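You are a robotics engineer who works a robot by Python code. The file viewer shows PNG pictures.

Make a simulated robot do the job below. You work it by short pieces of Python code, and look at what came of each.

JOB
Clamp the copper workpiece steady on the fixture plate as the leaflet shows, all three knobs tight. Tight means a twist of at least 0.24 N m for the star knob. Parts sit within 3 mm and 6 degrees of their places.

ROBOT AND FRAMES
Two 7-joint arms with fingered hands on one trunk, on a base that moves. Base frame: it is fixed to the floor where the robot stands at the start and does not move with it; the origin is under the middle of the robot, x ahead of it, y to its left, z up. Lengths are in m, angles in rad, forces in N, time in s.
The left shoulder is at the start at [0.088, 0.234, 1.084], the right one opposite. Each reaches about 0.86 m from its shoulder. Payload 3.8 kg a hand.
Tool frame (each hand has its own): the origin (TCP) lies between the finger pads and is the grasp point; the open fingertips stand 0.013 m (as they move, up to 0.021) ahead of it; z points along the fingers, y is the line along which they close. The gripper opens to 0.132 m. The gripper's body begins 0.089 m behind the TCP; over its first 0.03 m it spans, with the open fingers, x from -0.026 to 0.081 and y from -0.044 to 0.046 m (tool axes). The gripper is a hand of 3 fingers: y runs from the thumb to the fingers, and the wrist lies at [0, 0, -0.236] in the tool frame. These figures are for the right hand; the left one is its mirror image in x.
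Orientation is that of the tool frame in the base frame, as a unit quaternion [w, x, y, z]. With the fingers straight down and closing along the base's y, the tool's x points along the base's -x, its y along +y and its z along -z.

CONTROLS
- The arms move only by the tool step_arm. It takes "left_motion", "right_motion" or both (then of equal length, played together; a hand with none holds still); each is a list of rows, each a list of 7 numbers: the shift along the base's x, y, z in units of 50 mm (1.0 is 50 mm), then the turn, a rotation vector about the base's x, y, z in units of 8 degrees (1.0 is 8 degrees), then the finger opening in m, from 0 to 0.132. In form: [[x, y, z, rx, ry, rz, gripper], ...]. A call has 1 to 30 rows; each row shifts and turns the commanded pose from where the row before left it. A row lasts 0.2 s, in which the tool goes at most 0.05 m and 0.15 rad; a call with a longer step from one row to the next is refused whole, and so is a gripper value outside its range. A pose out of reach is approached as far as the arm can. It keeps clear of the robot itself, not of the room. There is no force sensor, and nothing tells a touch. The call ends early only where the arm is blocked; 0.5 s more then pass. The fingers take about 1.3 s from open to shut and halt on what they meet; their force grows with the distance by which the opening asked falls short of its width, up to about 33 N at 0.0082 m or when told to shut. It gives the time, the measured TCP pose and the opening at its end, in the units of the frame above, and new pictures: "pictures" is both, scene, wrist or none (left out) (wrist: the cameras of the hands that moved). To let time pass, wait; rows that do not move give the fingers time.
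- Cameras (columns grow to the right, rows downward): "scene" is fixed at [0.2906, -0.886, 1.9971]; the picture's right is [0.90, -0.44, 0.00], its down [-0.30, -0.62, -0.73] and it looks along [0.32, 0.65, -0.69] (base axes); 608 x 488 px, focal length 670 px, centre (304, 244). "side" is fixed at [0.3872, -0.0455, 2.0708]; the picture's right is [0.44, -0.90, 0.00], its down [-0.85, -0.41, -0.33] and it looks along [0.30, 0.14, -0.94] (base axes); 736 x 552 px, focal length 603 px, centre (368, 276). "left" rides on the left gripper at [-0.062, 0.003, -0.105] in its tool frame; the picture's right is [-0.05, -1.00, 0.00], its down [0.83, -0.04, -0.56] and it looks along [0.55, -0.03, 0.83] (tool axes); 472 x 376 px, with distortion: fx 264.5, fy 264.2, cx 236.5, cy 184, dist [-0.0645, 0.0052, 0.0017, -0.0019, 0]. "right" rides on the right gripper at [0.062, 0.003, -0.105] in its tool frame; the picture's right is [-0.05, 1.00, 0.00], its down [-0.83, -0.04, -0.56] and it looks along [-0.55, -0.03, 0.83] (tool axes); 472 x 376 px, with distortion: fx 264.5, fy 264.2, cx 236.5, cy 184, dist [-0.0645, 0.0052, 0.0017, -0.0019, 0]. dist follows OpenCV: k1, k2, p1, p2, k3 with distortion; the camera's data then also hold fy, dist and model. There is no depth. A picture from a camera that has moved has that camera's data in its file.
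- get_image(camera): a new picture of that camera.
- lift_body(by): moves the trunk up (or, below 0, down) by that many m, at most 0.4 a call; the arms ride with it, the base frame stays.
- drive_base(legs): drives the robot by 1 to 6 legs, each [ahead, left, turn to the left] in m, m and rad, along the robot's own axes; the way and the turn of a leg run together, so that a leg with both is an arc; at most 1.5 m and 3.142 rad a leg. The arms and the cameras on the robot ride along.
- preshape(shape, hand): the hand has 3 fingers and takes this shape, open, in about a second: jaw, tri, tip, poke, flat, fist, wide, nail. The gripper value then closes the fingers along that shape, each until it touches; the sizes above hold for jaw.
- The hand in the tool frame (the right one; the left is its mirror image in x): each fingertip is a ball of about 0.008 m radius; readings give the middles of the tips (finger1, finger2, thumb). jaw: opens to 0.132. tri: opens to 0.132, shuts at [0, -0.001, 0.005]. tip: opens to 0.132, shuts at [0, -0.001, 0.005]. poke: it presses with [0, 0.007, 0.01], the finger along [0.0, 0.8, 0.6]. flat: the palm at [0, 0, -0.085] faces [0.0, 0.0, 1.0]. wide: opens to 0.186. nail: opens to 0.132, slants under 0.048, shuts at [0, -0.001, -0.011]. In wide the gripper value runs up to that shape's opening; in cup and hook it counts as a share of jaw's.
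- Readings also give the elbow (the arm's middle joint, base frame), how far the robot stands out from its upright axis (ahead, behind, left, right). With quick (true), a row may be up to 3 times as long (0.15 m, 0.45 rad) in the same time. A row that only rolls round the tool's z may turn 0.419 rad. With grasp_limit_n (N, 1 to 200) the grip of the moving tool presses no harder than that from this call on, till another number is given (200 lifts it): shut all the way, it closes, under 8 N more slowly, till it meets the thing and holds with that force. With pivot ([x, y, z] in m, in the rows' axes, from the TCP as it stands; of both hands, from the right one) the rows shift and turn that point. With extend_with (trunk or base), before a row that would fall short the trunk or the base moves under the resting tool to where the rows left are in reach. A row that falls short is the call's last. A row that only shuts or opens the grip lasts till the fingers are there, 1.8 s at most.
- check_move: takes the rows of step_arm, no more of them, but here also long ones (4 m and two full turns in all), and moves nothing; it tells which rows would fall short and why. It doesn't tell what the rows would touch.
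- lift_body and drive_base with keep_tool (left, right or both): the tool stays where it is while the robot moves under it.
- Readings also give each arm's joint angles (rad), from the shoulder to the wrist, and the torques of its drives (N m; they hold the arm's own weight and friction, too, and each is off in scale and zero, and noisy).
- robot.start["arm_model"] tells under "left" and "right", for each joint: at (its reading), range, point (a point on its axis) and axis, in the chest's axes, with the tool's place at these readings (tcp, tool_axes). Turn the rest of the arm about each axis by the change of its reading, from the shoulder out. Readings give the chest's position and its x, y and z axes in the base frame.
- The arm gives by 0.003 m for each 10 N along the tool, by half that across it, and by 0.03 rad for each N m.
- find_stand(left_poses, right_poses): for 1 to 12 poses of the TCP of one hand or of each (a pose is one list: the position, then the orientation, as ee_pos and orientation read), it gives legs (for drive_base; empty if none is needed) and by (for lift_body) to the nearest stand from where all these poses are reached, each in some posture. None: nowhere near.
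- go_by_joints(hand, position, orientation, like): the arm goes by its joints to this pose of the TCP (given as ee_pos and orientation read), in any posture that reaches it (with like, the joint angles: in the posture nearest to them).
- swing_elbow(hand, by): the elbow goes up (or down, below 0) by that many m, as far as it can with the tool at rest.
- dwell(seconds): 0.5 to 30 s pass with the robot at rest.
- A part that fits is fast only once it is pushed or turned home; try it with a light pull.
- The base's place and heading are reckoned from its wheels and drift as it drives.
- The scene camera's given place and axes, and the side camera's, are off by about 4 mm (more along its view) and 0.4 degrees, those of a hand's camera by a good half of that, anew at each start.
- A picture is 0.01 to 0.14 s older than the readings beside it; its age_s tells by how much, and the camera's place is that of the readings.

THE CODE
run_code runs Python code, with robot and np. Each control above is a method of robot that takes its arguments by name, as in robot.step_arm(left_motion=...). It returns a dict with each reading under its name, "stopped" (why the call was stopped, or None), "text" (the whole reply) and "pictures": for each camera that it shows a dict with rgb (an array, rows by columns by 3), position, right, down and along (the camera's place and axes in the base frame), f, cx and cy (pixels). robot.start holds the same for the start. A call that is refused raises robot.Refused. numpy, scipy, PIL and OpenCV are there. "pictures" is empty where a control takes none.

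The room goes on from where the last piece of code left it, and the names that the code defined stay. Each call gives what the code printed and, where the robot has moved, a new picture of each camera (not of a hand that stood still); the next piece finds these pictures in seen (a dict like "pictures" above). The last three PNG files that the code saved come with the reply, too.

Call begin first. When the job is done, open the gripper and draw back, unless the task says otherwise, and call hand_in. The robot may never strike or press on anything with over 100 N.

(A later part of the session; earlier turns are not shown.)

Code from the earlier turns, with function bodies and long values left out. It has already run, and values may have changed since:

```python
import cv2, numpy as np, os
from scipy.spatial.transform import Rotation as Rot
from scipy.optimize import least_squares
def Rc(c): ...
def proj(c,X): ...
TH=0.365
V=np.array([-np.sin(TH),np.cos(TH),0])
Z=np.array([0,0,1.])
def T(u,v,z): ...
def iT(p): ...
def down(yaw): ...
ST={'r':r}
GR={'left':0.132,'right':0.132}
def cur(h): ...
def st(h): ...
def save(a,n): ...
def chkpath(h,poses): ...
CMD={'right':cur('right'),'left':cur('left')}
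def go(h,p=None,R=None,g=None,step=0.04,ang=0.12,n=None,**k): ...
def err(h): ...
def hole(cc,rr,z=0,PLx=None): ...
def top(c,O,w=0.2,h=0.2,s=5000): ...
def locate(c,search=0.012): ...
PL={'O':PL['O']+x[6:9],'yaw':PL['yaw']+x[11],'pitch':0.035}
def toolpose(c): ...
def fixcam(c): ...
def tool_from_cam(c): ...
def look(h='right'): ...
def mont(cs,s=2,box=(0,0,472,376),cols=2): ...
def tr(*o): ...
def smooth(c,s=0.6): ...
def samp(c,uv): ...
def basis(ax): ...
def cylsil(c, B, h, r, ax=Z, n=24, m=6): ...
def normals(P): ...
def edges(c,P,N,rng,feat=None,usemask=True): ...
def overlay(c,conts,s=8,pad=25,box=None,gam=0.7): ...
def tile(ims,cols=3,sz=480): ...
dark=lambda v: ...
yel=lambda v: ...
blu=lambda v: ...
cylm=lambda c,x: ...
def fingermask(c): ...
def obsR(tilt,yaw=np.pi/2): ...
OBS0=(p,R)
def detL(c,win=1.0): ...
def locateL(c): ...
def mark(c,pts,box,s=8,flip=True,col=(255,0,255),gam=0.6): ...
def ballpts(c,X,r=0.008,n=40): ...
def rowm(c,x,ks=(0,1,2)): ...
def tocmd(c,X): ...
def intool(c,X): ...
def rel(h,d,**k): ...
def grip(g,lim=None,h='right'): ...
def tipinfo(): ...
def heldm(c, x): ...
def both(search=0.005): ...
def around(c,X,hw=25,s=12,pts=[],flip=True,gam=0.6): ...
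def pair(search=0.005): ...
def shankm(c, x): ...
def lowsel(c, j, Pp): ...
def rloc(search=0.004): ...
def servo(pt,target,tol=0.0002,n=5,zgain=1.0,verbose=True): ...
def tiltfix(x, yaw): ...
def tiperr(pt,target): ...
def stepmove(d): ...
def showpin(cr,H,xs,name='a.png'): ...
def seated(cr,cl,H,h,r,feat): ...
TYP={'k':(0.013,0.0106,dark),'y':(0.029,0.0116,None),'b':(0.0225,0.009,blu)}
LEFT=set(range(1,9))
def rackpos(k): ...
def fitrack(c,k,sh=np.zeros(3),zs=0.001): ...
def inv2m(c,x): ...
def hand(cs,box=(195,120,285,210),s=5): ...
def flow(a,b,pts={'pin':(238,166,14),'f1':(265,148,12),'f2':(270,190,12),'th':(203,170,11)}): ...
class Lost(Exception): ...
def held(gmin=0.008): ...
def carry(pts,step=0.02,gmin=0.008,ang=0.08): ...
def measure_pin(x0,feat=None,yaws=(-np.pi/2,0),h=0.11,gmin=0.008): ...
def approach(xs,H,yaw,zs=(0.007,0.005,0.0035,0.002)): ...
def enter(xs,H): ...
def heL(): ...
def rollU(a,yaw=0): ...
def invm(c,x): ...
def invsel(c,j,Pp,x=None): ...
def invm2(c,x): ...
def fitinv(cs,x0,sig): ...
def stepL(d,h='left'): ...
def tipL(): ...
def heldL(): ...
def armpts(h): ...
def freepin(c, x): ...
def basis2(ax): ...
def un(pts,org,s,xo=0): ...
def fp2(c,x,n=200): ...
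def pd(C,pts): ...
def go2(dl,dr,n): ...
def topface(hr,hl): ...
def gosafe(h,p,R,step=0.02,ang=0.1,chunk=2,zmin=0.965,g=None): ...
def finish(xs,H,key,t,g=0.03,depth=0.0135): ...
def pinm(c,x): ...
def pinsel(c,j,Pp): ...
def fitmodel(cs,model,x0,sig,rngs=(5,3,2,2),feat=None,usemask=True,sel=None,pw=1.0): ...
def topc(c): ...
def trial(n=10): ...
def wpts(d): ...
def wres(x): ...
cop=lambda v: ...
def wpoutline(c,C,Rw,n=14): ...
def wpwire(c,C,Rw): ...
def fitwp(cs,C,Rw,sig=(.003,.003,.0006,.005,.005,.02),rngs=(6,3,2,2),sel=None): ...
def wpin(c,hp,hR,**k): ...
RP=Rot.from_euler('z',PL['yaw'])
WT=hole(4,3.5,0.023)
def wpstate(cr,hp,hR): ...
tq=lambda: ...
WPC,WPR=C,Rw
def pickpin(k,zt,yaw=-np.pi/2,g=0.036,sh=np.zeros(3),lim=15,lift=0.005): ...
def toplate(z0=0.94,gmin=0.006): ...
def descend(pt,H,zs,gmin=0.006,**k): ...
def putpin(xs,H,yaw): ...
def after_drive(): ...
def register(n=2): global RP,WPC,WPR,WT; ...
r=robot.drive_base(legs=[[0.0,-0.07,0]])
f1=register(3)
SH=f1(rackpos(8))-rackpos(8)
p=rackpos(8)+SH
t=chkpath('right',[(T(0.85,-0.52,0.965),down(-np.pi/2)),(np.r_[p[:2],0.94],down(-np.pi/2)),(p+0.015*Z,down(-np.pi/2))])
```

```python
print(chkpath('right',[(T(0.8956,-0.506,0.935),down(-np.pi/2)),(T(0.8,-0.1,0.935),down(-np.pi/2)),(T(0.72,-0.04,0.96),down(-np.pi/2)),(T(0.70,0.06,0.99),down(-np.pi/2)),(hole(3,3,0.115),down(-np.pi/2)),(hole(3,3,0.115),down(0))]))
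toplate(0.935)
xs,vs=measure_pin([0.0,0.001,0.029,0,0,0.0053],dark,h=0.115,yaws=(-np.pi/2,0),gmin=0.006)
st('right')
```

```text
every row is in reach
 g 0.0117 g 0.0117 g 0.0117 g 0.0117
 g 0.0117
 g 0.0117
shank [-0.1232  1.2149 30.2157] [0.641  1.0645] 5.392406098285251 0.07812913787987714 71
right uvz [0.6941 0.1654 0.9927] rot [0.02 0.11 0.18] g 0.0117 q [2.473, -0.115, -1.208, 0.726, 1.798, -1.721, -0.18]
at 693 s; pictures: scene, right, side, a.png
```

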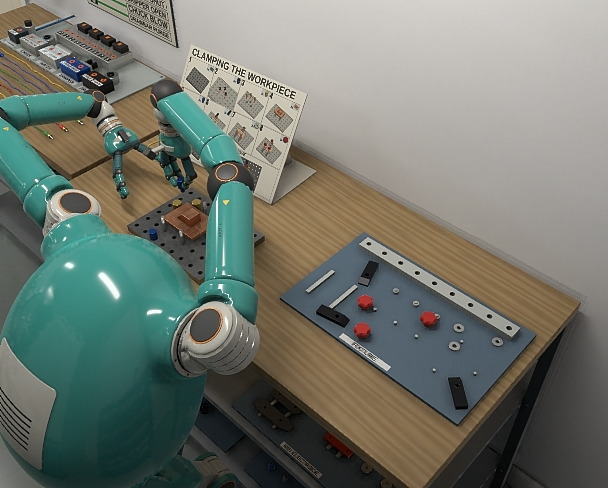

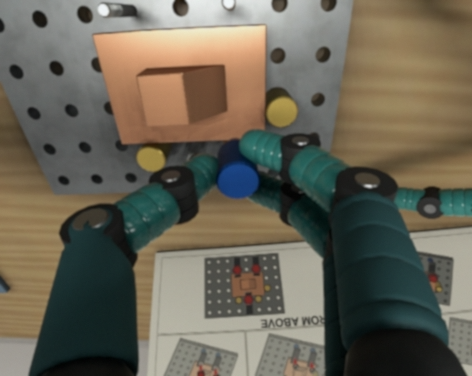

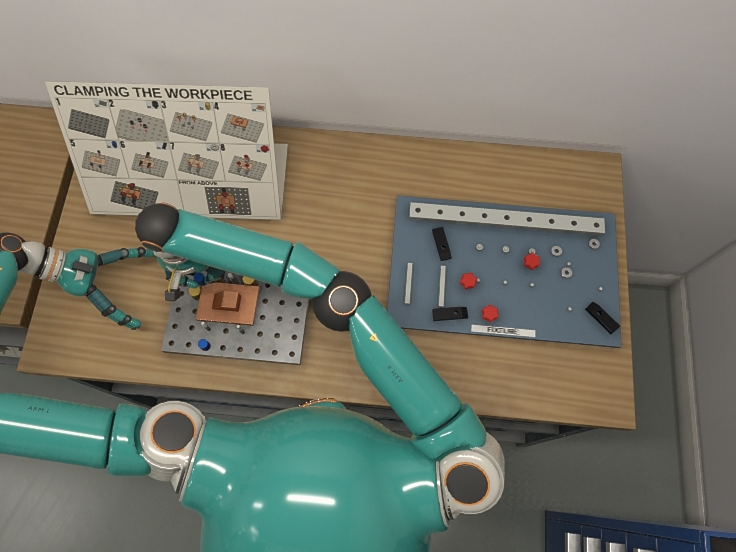

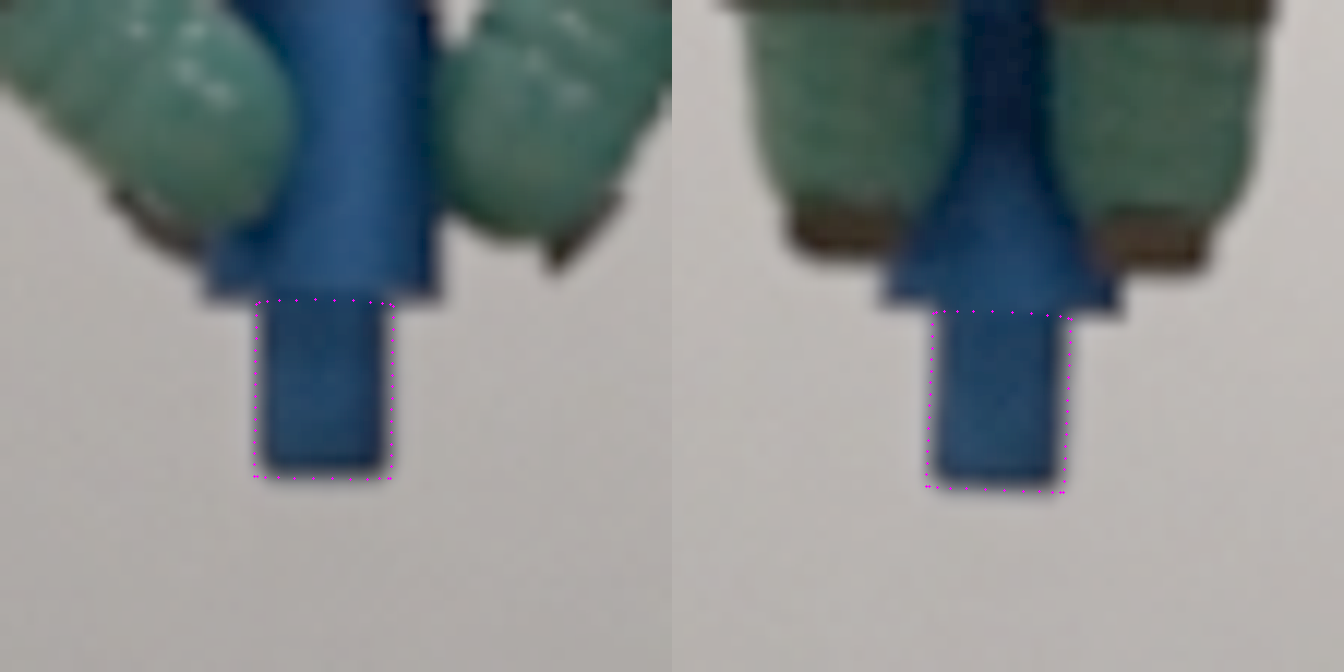

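```python
H=hole(5,6);putpin(xs,H,0)
```

```text
every row is in reach
 g 0.0116
14 0.0727615167608579 [ 1.1999 -0.8526 12.6175] [(1, 4), (1, 5), (1, 6), (2, 6), (6, 1), (6, 2), (6, 3), (6, 6), (7, 1), (7, 2), (7, 3), (7, 6), (8, 5), (8, 6)]
 z8.0 [0.34 0.19 8.66] 14 0.074
 z5.5 [-0.14 -0.    5.74] 14 0.075
 z3.5 [-0.06  0.16  2.77] 14 0.082
 z2.0 [-0.12  0.16  1.66] 14 0.077
 z0.5 [-0.2   0.15  0.54] 13 0.076
 z-1.0 [-0.26  0.15 -0.58] 13 0.072
 z-2.8 [-0.33  0.11 -2.77] 13 0.085
g 0.0116 tips [[11.2, 10.5, 4.9], [-12.2, 12.2, 4.8], [0.6, -14.9, 2.7]] err (array([ 0. , -0.1, -0.4]), array([-0.08, -0.36,  0.06]))
right uvz [0.5881 0.0957 0.9055] rot [0.98 0.28 0.07] g 0.0116 q [2.327, 0.141, -1.312, 1.609, 1.78, -1.492, 0.384]
at 703 s; pictures: scene, right, side, b.png
```

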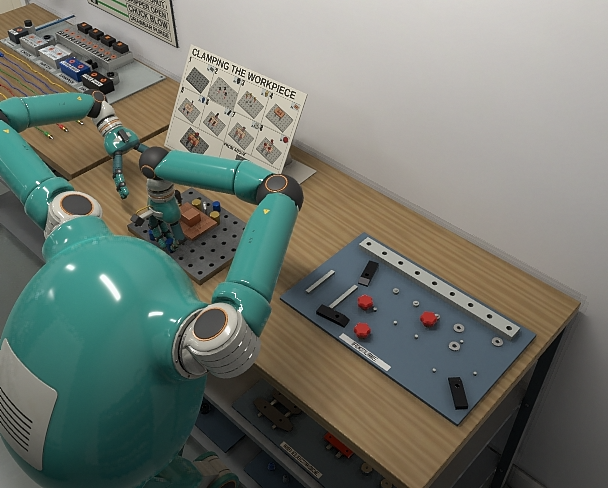

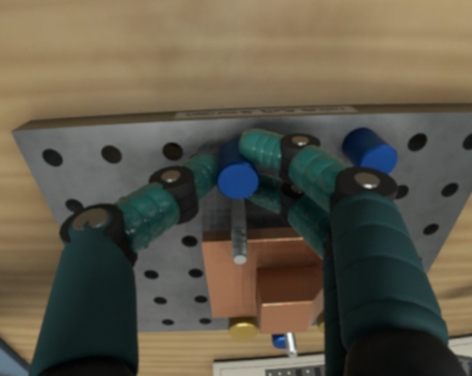

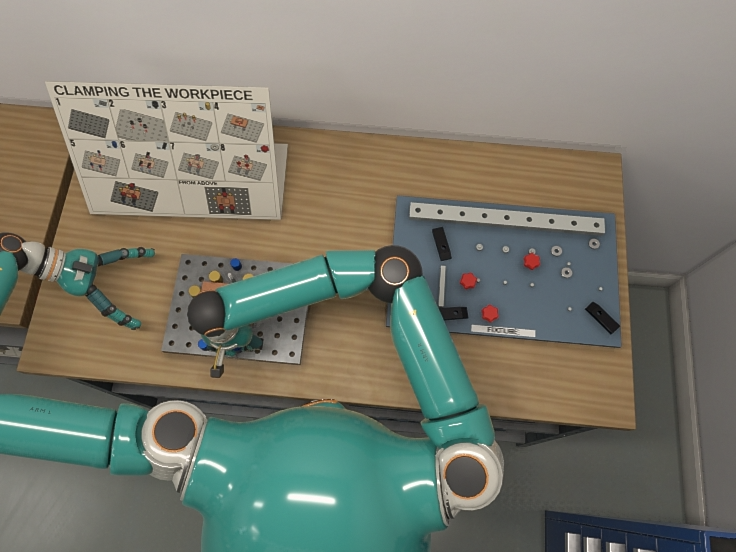

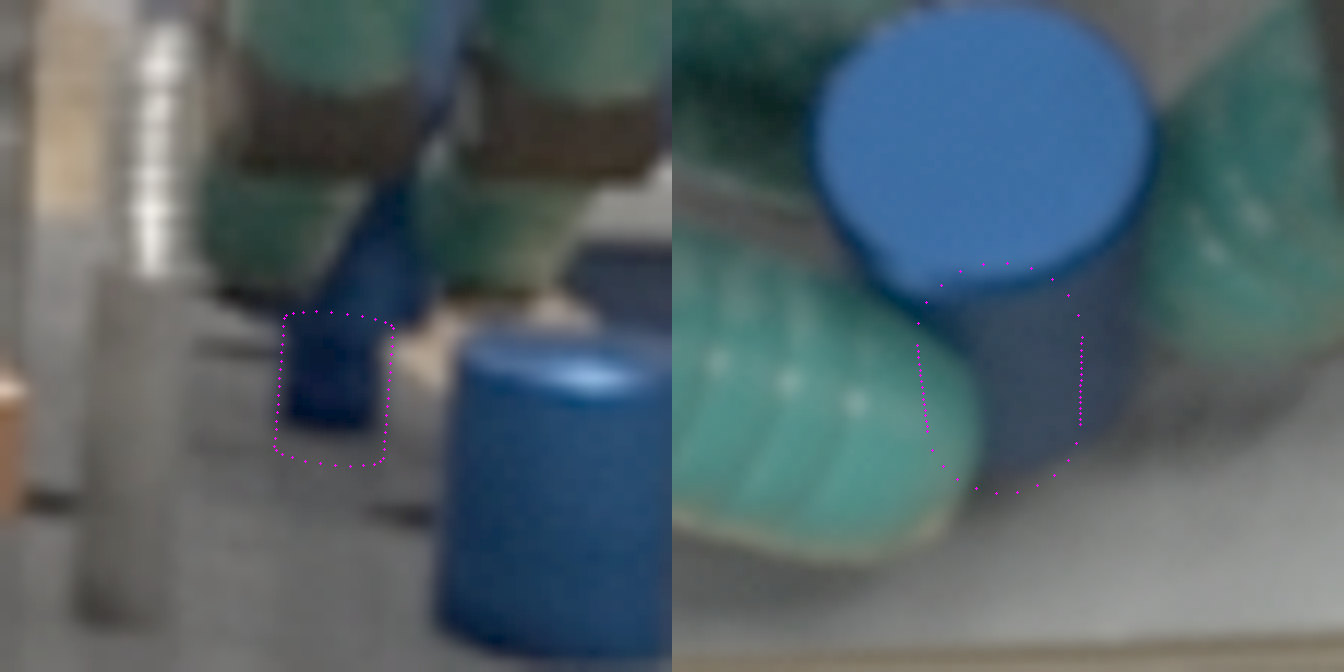

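```python
cr,cl=finish(xs,H,(5,6),'b',g=0.026,depth=0.0135)
```

```text
z-6.0 [-0.36  0.06 -6.02] 13 0.069
 z-9.8 [-0.18  0.04 -9.76] 13 0.075
 z-13.5 [ -0.05   0.11 -13.58] 12 0.064
seat [ 0.5103  0.1435  1.1069 22.3092  9.3033] top 23.416028071815468 0.1628233137327695 105
at 709 s; pictures: scene, right, side, a.png
```

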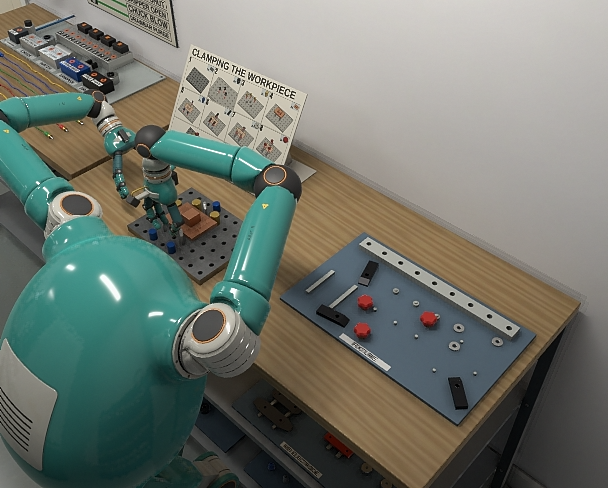

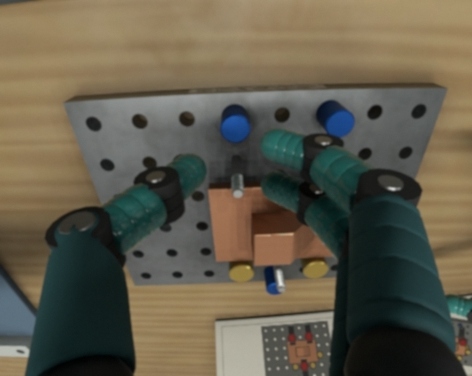

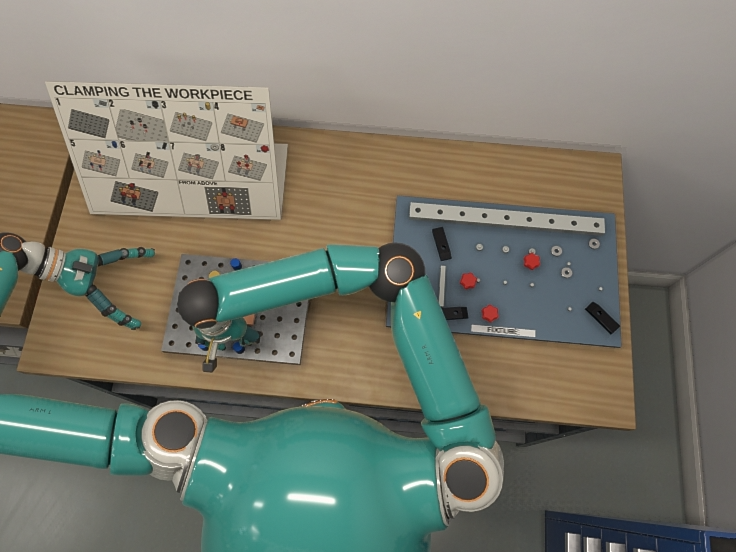

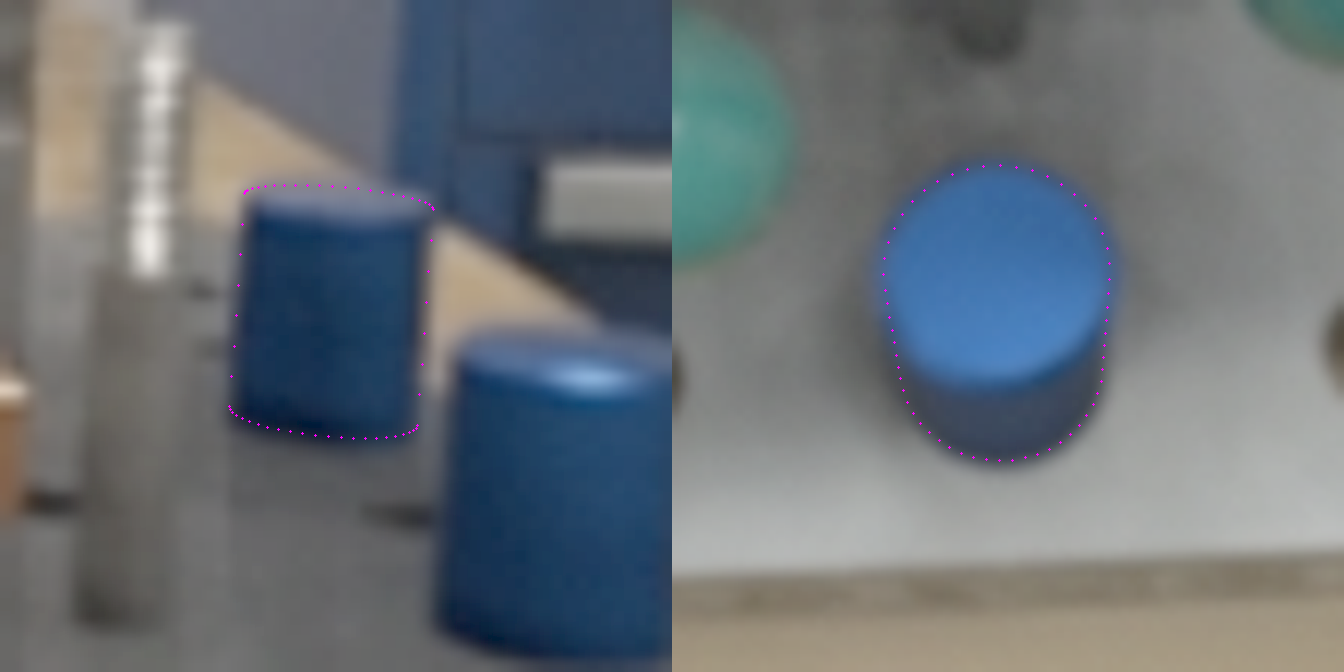

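```python
print(TYP)
go('right',T(0.62,0.04,1.0),down(0),g=0.07)
go('right',T(0.74,-0.15,1.0),down(0))
go('right',T(0.86,-0.30,0.96),down(0));robot.dwell(seconds=0.5)
cB1=look('right');st('right')
go('right',T(0.86,-0.30,0.925),down(0));robot.dwell(seconds=0.5)
cB2=look('right');st('right')
save(np.hstack([top(c,T(0.85,-0.30,0.881),0.12,0.12,6000) for c in (cB1,cB2)]),'a.png')
```

```text
{'k': (0.013, 0.0106, <function <lambda> at 0x7fbe407cf600>), 'y': (0.029, 0.0116, None), 'b': (0.023, 0.009, <function <lambda> at 0x7fbe407cf2e0>)}
right uvz [ 0.8592 -0.2994  0.9607] rot [0.25 0.07 0.29] g 0.07 q [2.0, 1.119, -1.166, 1.555, 1.73, -1.751, -0.668]
right uvz [ 0.8594 -0.2995  0.9259] rot [ 0.11 -0.02  0.18] g 0.07 q [1.937, 1.117, -1.176, 1.587, 1.689, -1.695, -0.66]
at 714 s; pictures: scene, right, side, a.png
```

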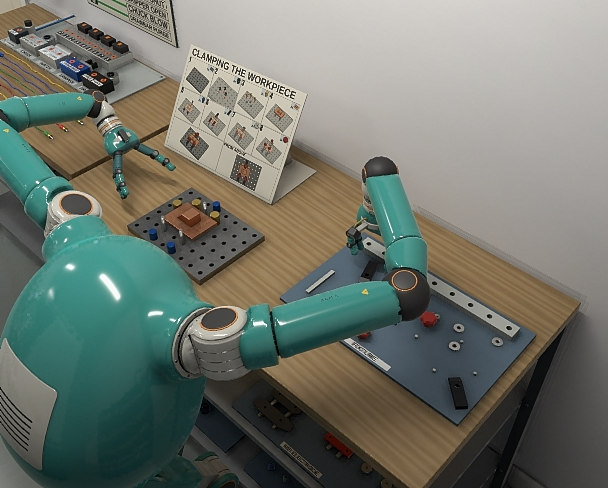

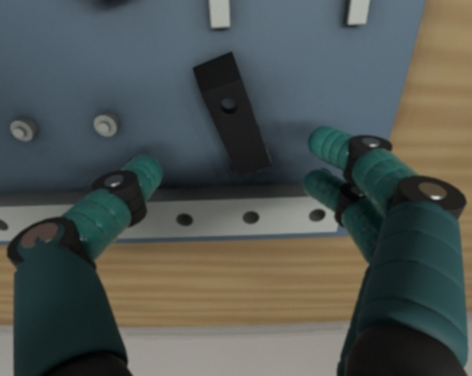

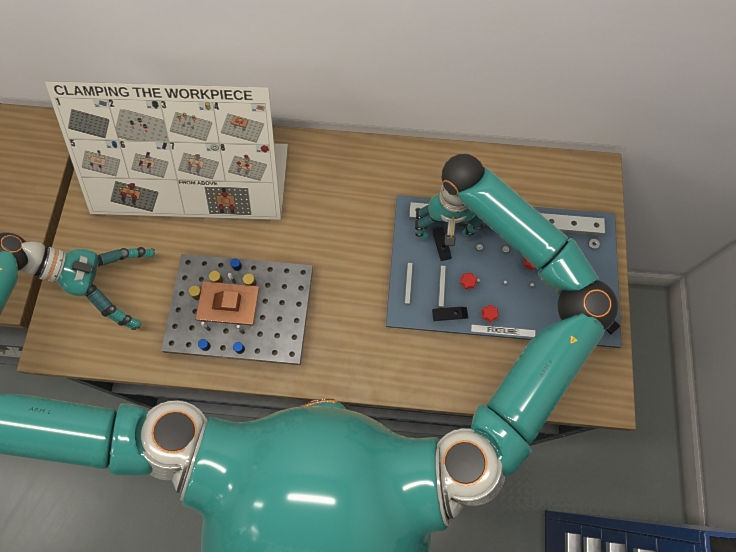

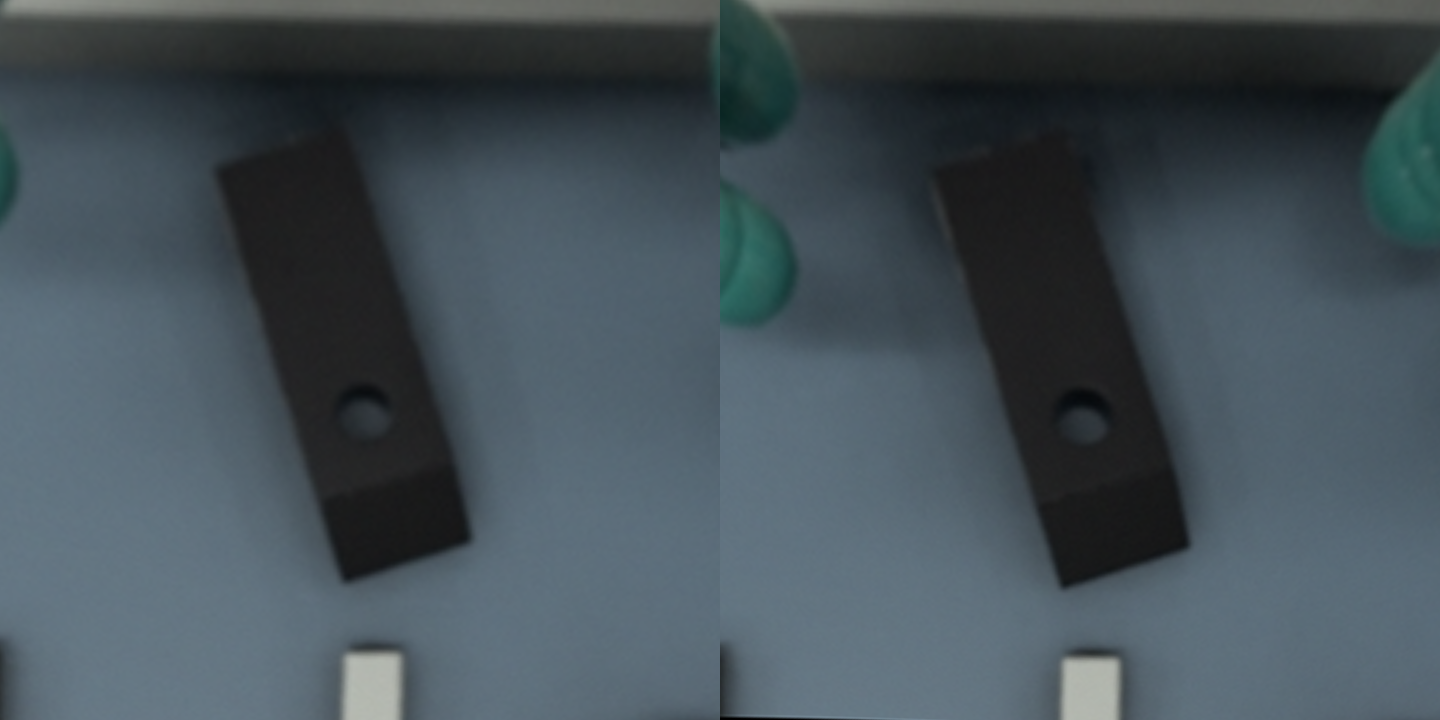

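```python
cBs=[cB1,cB2]
for p,y in ((T(0.85,-0.33,0.935),-1.1),(T(0.86,-0.30,0.935),0.3),(T(0.85,-0.27,0.935),1.3)):
    print(chkpath('right',[(p,down(y))]))
    go('right',p,down(y));robot.dwell(seconds=0.5);cBs.append(look('right'));st('right')
go('right',T(0.853,-0.296,0.935),down(0.3))
save(tile([np.clip(255*(top(c,T(0.85,-0.30,0.881),0.1,0.1,6000)/255.)**0.6,0,255).astype('u1') for c in cBs],3,500),'a.png')
```

```text
every row is in reach
right uvz [ 0.85   -0.3296  0.9355] rot [ -0.02  -0.12 -63.  ] g 0.07 q [1.953, 1.215, -1.213, 1.637, 1.73, -1.676, 0.403]
every row is in reach
right uvz [ 0.8591 -0.3015  0.9348] rot [ 0.13  0.09 17.52] g 0.07 q [1.92, 1.108, -1.141, 1.576, 1.682, -1.721, -0.963]
every row is in reach
right uvz [ 0.8489 -0.2713  0.9355] rot [ 0.02  0.12 74.68] g 0.07 q [1.901, 1.047, -1.103, 1.609, 1.658, -1.744, -1.876]
at 725 s; pictures: scene, right, side, a.png
```

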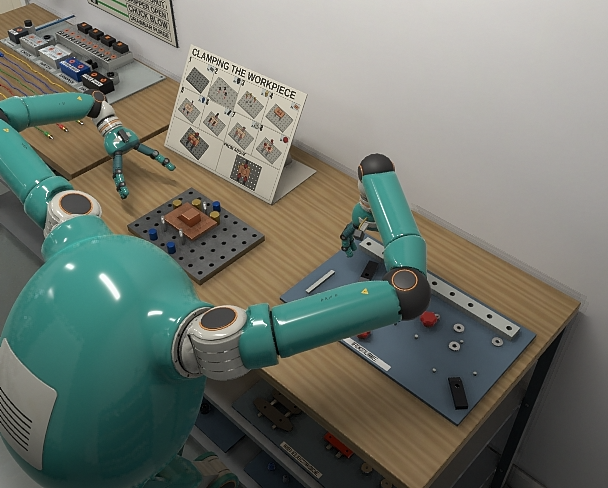

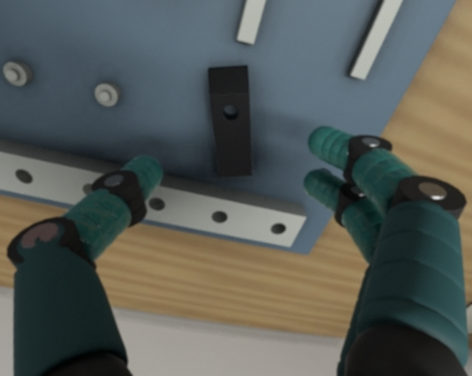

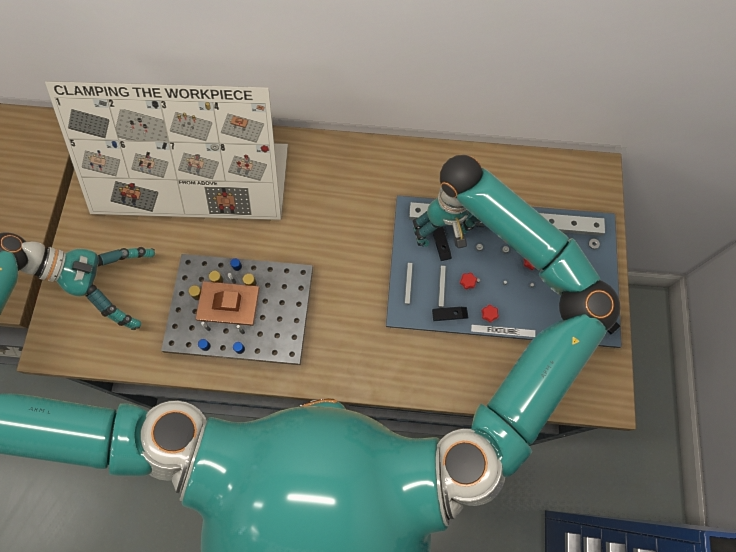

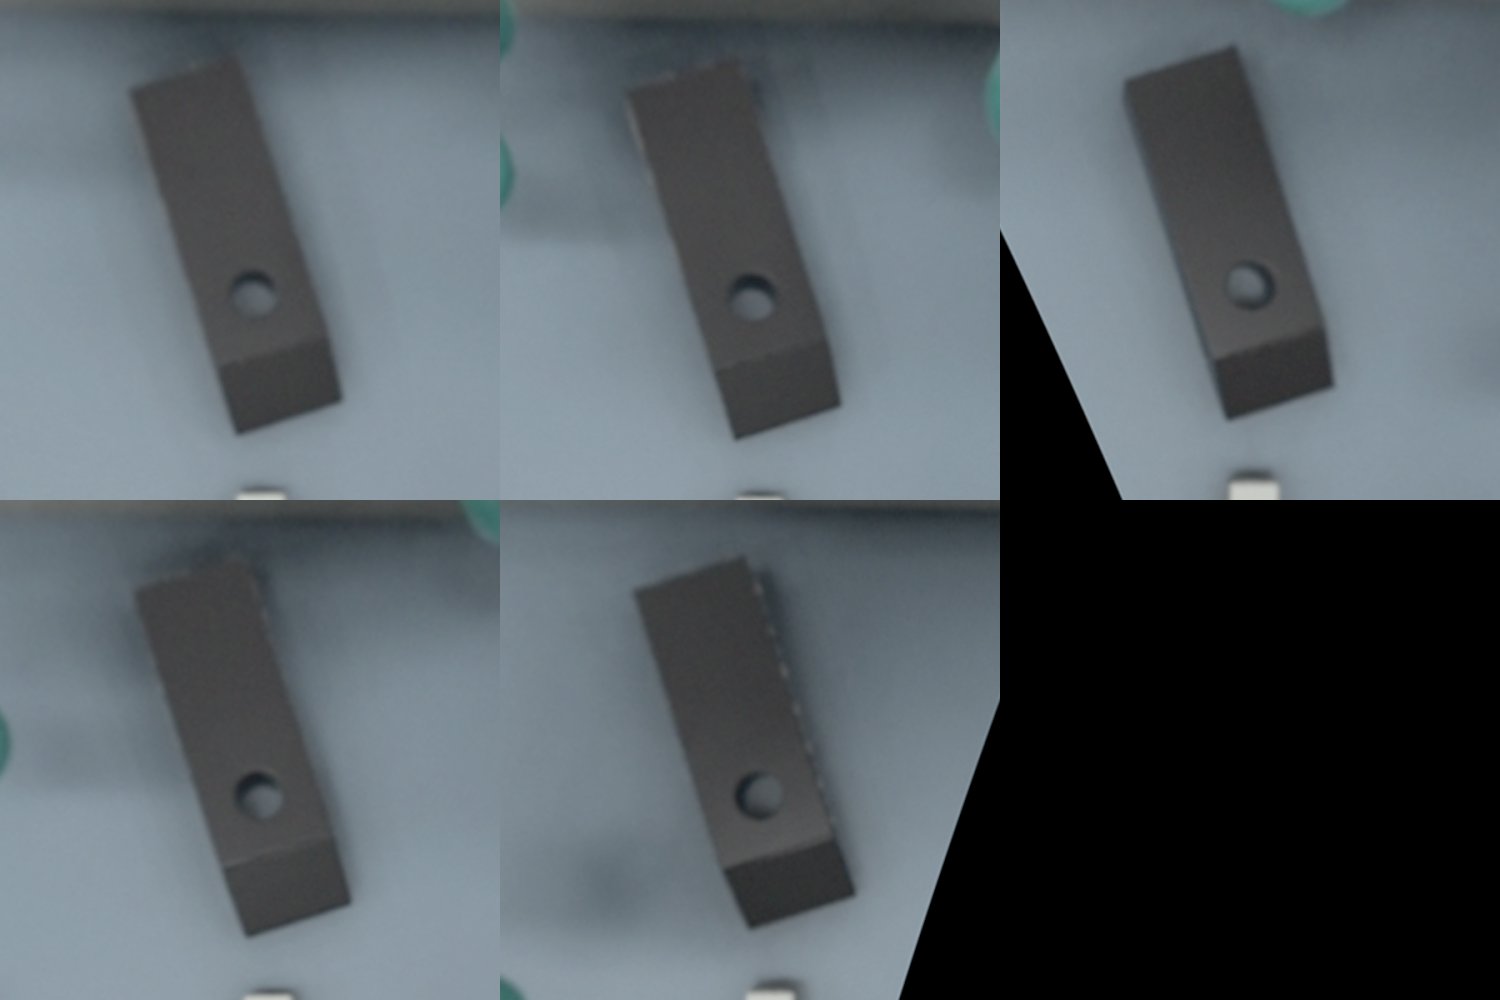

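```python
from scipy.spatial import ConvexHull
SG=dict(Lh=0.044,Ln=0.026,Lb=0.012,w=0.022,t=0.010,tn=0.004,r=0.005)
def sverts(g):
    pr=[(-g['Lh'],0),(g['Lb'],0),(g['Ln'],-g['t']+g['tn']),(g['Ln'],-g['t']),(-g['Lh'],-g['t'])]
    return np.array([[x,s*g['w']/2,z] for s in (1,-1) for x,z in pr])
def sconts(c,O,R,g,topo=None):
    Vv=O+R.apply(sverts(g))
    if topo is None:
        P=proj(c,Vv);idx=list(ConvexHull(P).vertices)
        ns=[max(0,int(np.linalg.norm(P[a]-P[b])/2.0)) for a,b in zip(idx,idx[1:]+idx[:1])];topo=(idx,ns)
    idx,ns=topo;pts=[];dirs=[]
    for a,b,n in zip(idx,idx[1:]+idx[:1],ns):
        if n<3: continue
        s=(np.arange(1,n-1)+.5)/n;pts.append(Vv[a]+s[:,None]*(Vv[b]-Vv[a]));dirs.append(np.tile((Vv[b]-Vv[a])*1e-2,(len(s),1)))
    X=np.vstack(pts);P=proj(c,X);Tn=proj(c,X+np.vstack(dirs))-P;N=np.c_[Tn[:,1],-Tn[:,0]];N/=np.linalg.norm(N,axis=1,keepdims=True)
    if ((P-P.mean(0))*N).sum()<0:N=-N
    d=R.inv().apply(np.array(c['position'])-O);a=np.arctan2(d[1],d[0])
    def arc(a0,half,z,n):
        th=a0+np.linspace(-half,half,n);D=np.c_[np.cos(th),np.sin(th),0*th]
        P=proj(c,O+R.apply(D*g['r']+[0,0,z]));Nn=proj(c,O+R.apply(D*g['r']*1.02+[0,0,z]))-P
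        Tn=np.gradient(P,axis=0);M=np.c_[Tn[:,1],-Tn[:,0]];M/=np.linalg.norm(M,axis=1,keepdims=True);M*=np.sign((M*Nn).sum(1))[:,None];return P,M
    out=[(P,N),arc(a,1.2,0,14),arc(a+np.pi,1.0,0,12),arc(a+np.pi,0.9,-g['t'],10)]
    return out,topo
def edg(c,P,N,rng,feat,usemask=True,gmin=1.5):
    ts=np.linspace(-rng,rng,int(rng*8)+1);uv=P[:,None]+N[:,None]*ts[None,:,None];val=samp(c,uv)
    if feat is None: g=np.linalg.norm(np.gradient(val,ts,axis=1),axis=2)
    else: g=-np.gradient(feat(val),ts,axis=1)
    k=g.argmax(1);gm=g.max(1);w=np.clip(g-0.6*gm[:,None],0,None)*(np.abs(ts[None]-ts[k][:,None])<2)+1e-12
    t=(w*ts).sum(1)/w.sum(1)
    ok=(k>0)&(k<len(ts)-1)&(gm>gmin)&(P[:,0]>3)&(P[:,0]<c['rgb'].shape[1]-4)&(P[:,1]>3)&(P[:,1]<c['rgb'].shape[0]-4)
    if usemask:
        if '_fm' not in c:c['_fm']=fingermask(c)
        ok&=~c['_fm'][np.clip(P[:,1].astype(int),0,375),np.clip(P[:,0].astype(int),0,471)]
    return P+N*t[:,None],ok
bright=lambda v:v.mean(-1)
def gfit(cs,model,x0,sig,feats,rngs=(5,3,2,1.5,1.5),usemask=True,sel=None,verbose=False):
    # model(i,c,x,topo)->(list of (P,N),topo)
    x0=np.array(x0,float);x=x0.copy();sig=np.array(sig,float)
    for rng in rngs:
        data=[];topos=[]
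        for i,c in enumerate(cs):
            out,topo=model(i,c,x,None);topos.append(topo)
            for j,(P,N) in enumerate(out):
                f=feats(i,j) if callable(feats) else feats[j]
                if isinstance(f,str): data.append((P,N,np.zeros(len(P),bool)));continue
                E,ok=edg(c,P,N,rng if j==0 else min(rng,2.5),f,usemask)
                if sel: ok&=sel(i,c,j,P)
                data.append((E,N,ok))
        fs=0.4 if rng<=3 else 1.0
        def raws(y):
            xx=x0+y*sig;Ps=[P for i,c in enumerate(cs) for P,N in model(i,c,xx,topos[i])[0]]
            return [((P-E)*N).sum(1)[ok] for P,(E,N,ok) in zip(Ps,data)]
        def res(y):
            r=np.concatenate(raws(y));return np.r_[np.sign(r)*fs*np.sqrt(np.log1p((r/fs)**2)),y*0.5]
        f=least_squares(res,(x-x0)/sig);x=x0+f.x*sig
    rs=raws(f.x);r=np.concatenate(rs)
    if verbose: print([(len(q),round(float(np.median(q)),2)) for q in rs if len(q)])
    return x,float(np.median(np.abs(r))) if len(r) else 9.,len(r)
KS=['Lh','Ln','Lb','w','t','tn','r']
def mB(i,c,x,topo):
    g=dict(zip(KS,x[4:11]));O=T(*x[:3])+x[11+3*i:14+3*i]
    return sconts(c,O,Rot.from_euler('z',TH+x[3]),g,topo)
x0=[0.8412,-0.3005,0.880,np.pi+0.3]+[0.043,0.026,0.012,0.022,0.008,0.003,0.005]+[0]*15
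sig=[.003,.003,.003,.05]+[.003]*7+[.0005]*15
xB,e,n=gfit(cBs,mB,x0,sig,[dark,bright,dark,bright],rngs=(4,3,2,1.5,1.5),verbose=True)
print(xB[:4],dict(zip(KS,(xB[4:11]*1e3).round(2))),(xB[11:]*1e3).round(1),e,n)
save(tile([around(c,T(0.85,-0.298,0.88),65,5,np.vstack([P for P,N in mB(i,c,xB,None)[0]])) for i,c in enumerate(cBs)],3,520),'a.png')
```

```text
[(117, 0.09), (14, 0.32), (12, 0.15), (10, 0.01), (133, 0.01), (13, -0.17), (12, 0.11), (10, -0.09), (149, -0.07), (10, 0.5), (12, -0.07), (10, -0.04), (123, -0.05), (11, -0.31), (12, 0.04), (10, 0.06), (129, 0.04), (11, 0.11), (12, -0.26), (10, 0.04)]
[ 0.8421 -0.301   0.8784  3.4507] {'Lh': np.float64(47.21), 'Ln': np.float64(25.9), 'Lb': np.float64(12.05), 'w': np.float64(24.02), 't': np.float64(10.8), 'tn': np.float64(2.92), 'r': np.float64(4.62)} [ 0.3  0.1 -0.9 -0.5  0.  -0.2  1.   0.9  0.8 -0.1 -0.6  0.1 -0.6 -0.5  0.1] 0.14753860999325522 820
at 725 s; pictures: a.png
```

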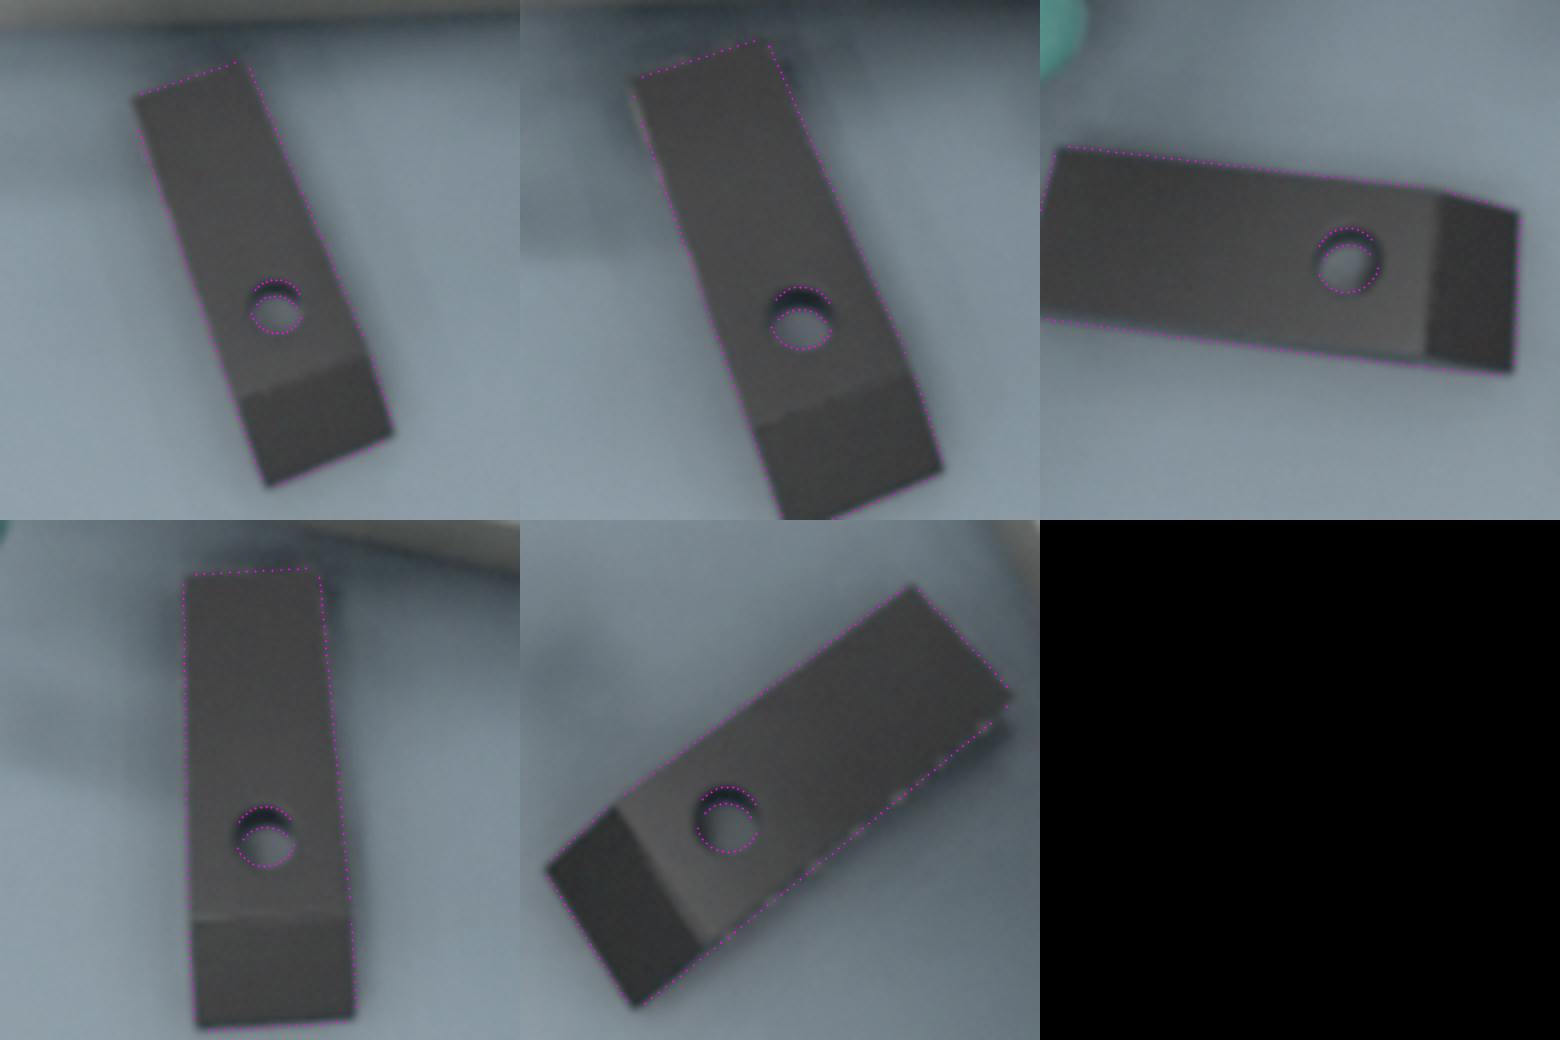

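```python
SG=dict(zip(KS,xB[4:11]))
def fitstrap(cs,x0,rngs=(5,3,2,1.5),zs=0.0003,show='a.png'):
    def m(i,c,x,topo): return sconts(c,T(*x[:3]),Rot.from_euler('z',TH+x[3]),SG,topo)
    x,e,n=gfit(cs,m,x0,[.004,.004,zs,.1],[dark,bright,dark,bright],rngs=rngs)
    print('strap',x,e,n)
    if show: save(np.hstack([around(c,T(*x[:3])-0.01*Rot.from_euler('z',TH+x[3]).apply([1,0,0]),80,4,np.vstack([P for P,N in m(0,c,x,None)[0]])) for c in cs]),show)
    return x
def strap_grasp(x,yaw,back=0.012):
    ex=Rot.from_euler('z',TH+x[3]).apply([1,0,0]);R=down(yaw)
    return T(x[0],x[1],0)-back*ex-R.apply([0,-0.0005,0]),R
pg,Rg=strap_grasp(xB,xB[3]-np.pi)
go('right',pg+0.905*Z,Rg,g=0.038,step=0.015);robot.dwell(seconds=0.5)
c=look('right');x=fitstrap([c],xB[:4],zs=0.002);print(intool(c,T(*x[:3]))*1e3,err('right'));tipinfo()
```

```text
strap [ 0.8428 -0.3017  0.8794  3.4475] 0.2002858159291283 172
[11.0538  0.0375 25.4503] (array([-0.5, -1.7,  0.4]), array([-0.23,  0.01,  0.28]))
g 0.0351 tips [[12.6, 25.6, 3.8], [-12.0, 24.3, 4.7], [0.1, -24.4, 2.8]] err (array([-0.5, -1.7,  0.4]), array([-0.23,  0.01,  0.28]))
at 727 s; pictures: scene, right, side, a.png
```

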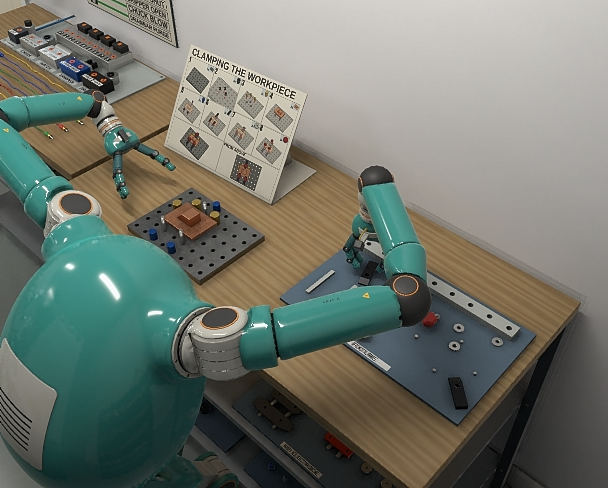

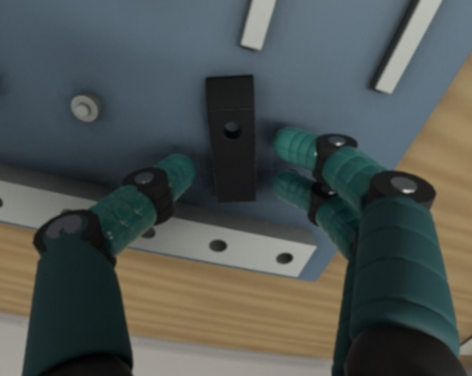

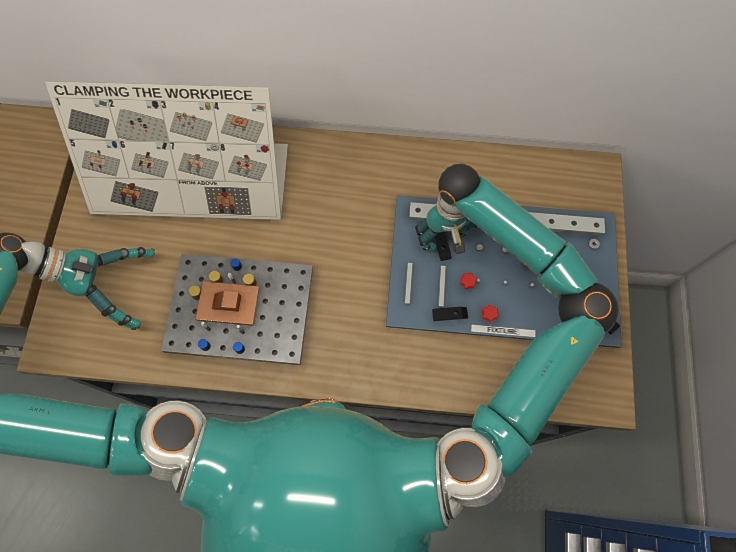

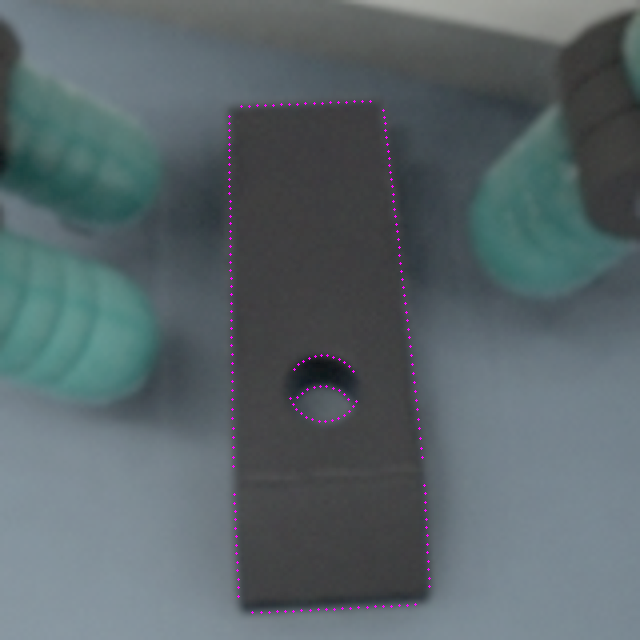

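```python
def strap_tool(c,x0,rngs=(4,3,2,1.5),sig=(.003,.003,.003,.02,.02,.05),feats=None):
    # x: hole top centre in tool frame, rotvec (strap axes) after base rotation R0
    def m(i,c,x,topo): return sconts(c,c['tp']+c['tR'].apply(x[:3]),c['tR']*sR(x),SG,topo)
    cs=c if isinstance(c,list) else [c]
    x,e,n=gfit(cs,m,x0,sig,feats or [dark,bright,dark,bright],rngs=rngs)
    return x,e,n,[np.vstack([P for P,N in m(0,c,x,None)[0]]) for c in cs]
def sR(x): return Rot.from_euler('z',x[5])*Rot.from_rotvec([x[3],x[4],0])*Rot.from_euler('x',np.pi)
xt=np.array([0.011,0,0.0255,0,0,0])
for z in (0.892,0.888,0.886,0.8845,0.883,0.882):
    d=z-CMD['right'][0][2];stepmove(d*Z);xt[2]+=d
    c=look('right');xt,e,n,P=strap_tool(c,xt,sig=(.003,.003,.003,.002,.002,.05))
    print(z,(xt[:3]*1e3).round(1),np.degrees(xt[3:]).round(1),round(e,2),n,round(cur('right')[0][2],4),np.array(ST['r']['right_fingertips'])[:,2]*1e3,tq())
```

```text
0.892 [10.9  0.1 12.1] [-0.   0.   0.5] 0.19 165 0.8936 [5.  5.9 4.8] [21.81  7.18  7.16 -3.18  0.25  0.13 -0.01]
0.888 [11.   0.2  8.3] [0.  0.1 0.5] 0.17 161 0.8879 [5.  5.9 4.8] [21.75  6.95  7.15 -2.71  0.23  0.13 -0.04]
0.886 [11.1  0.1  6. ] [0.  0.1 0.6] 0.2 162 0.8872 [5.  5.9 4.8] [21.87  6.68  6.84 -2.97  0.19  0.11  0.  ]
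0.8845 [11.1  0.   4.7] [0.  0.1 0.5] 0.22 170 0.8849 [5.  5.9 4.8] [21.49  6.77  6.97 -3.14  0.23  0.13  0.01]
0.883 [11.2 -0.2  3.9] [0.  0.1 0.4] 0.2 165 0.8852 [5.  5.9 4.8] [19.64  6.82  6.15 -2.88  0.15  0.15  0.04]
0.882 [11.1 -0.5  3.9] [0.  0.2 0.5] 0.22 173 0.8851 [5.  5.9 4.8] [18.84  5.95  5.76 -3.1   0.23  0.07 -0.06]
at 733 s; pictures: scene, right, side
```

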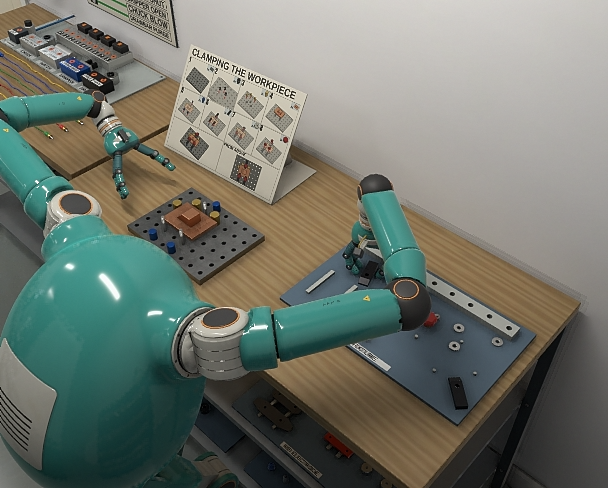

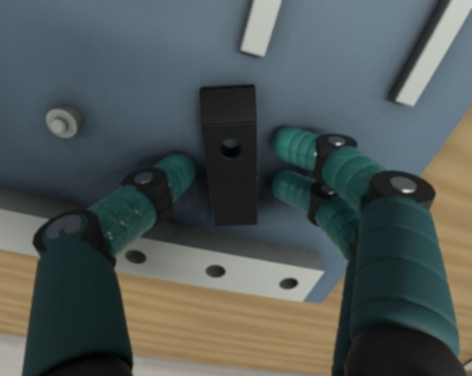

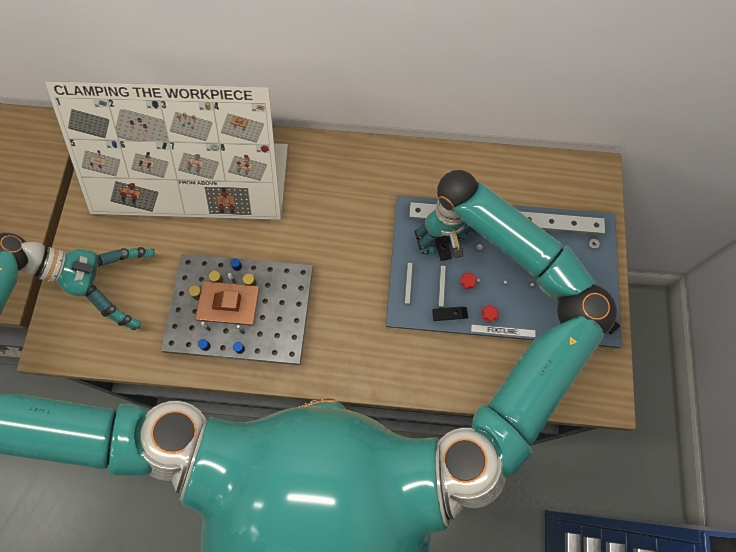

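```python
stepmove((0.8832-CMD['right'][0][2])*Z)
grip(0.0,18);tipinfo()
c=look('right');xt,e,n,P=strap_tool(c,xt,sig=(.003,.003,.003,.02,.02,.05));print((xt[:3]*1e3).round(1),np.degrees(xt[3:]).round(1),round(e,2),n)
rel('right',0.004*Z,step=0.002);rel('right',0.016*Z,step=0.004);robot.dwell(seconds=0.5);tipinfo()
c=look('right');xt,e,n,P=strap_tool(c,xt,sig=(.003,.003,.003,.04,.04,.05));print((xt[:3]*1e3).round(1),np.degrees(xt[3:]).round(1),round(e,2),n)
save(around(c,c['tp']+c['tR'].apply([0,0,0.005]),90,5,P[0]),'a.png')
```

```text
g 0.0222 tips [[12.3, 18.4, 4.8], [-11.6, 18.0, 5.5], [0.9, -21.7, 3.9]] err (array([-2. ,  0.9,  1.8]), array([ 0.11, -0.12,  0.28]))
[11.2 -1.   3.9] [-0.1  0.6  0.8] 0.18 142
g 0.0223 tips [[12.4, 16.4, 5.5], [-12.1, 16.7, 4.9], [0.4, -18.9, 3.5]] err (array([-1.3, -0.4,  0.1]), array([-0.11,  0.  ,  0.28]))
[10.9 -0.5  3.1] [0.7 0.6 0.4] 0.24 135
at 738 s; pictures: scene, right, side, a.png
```

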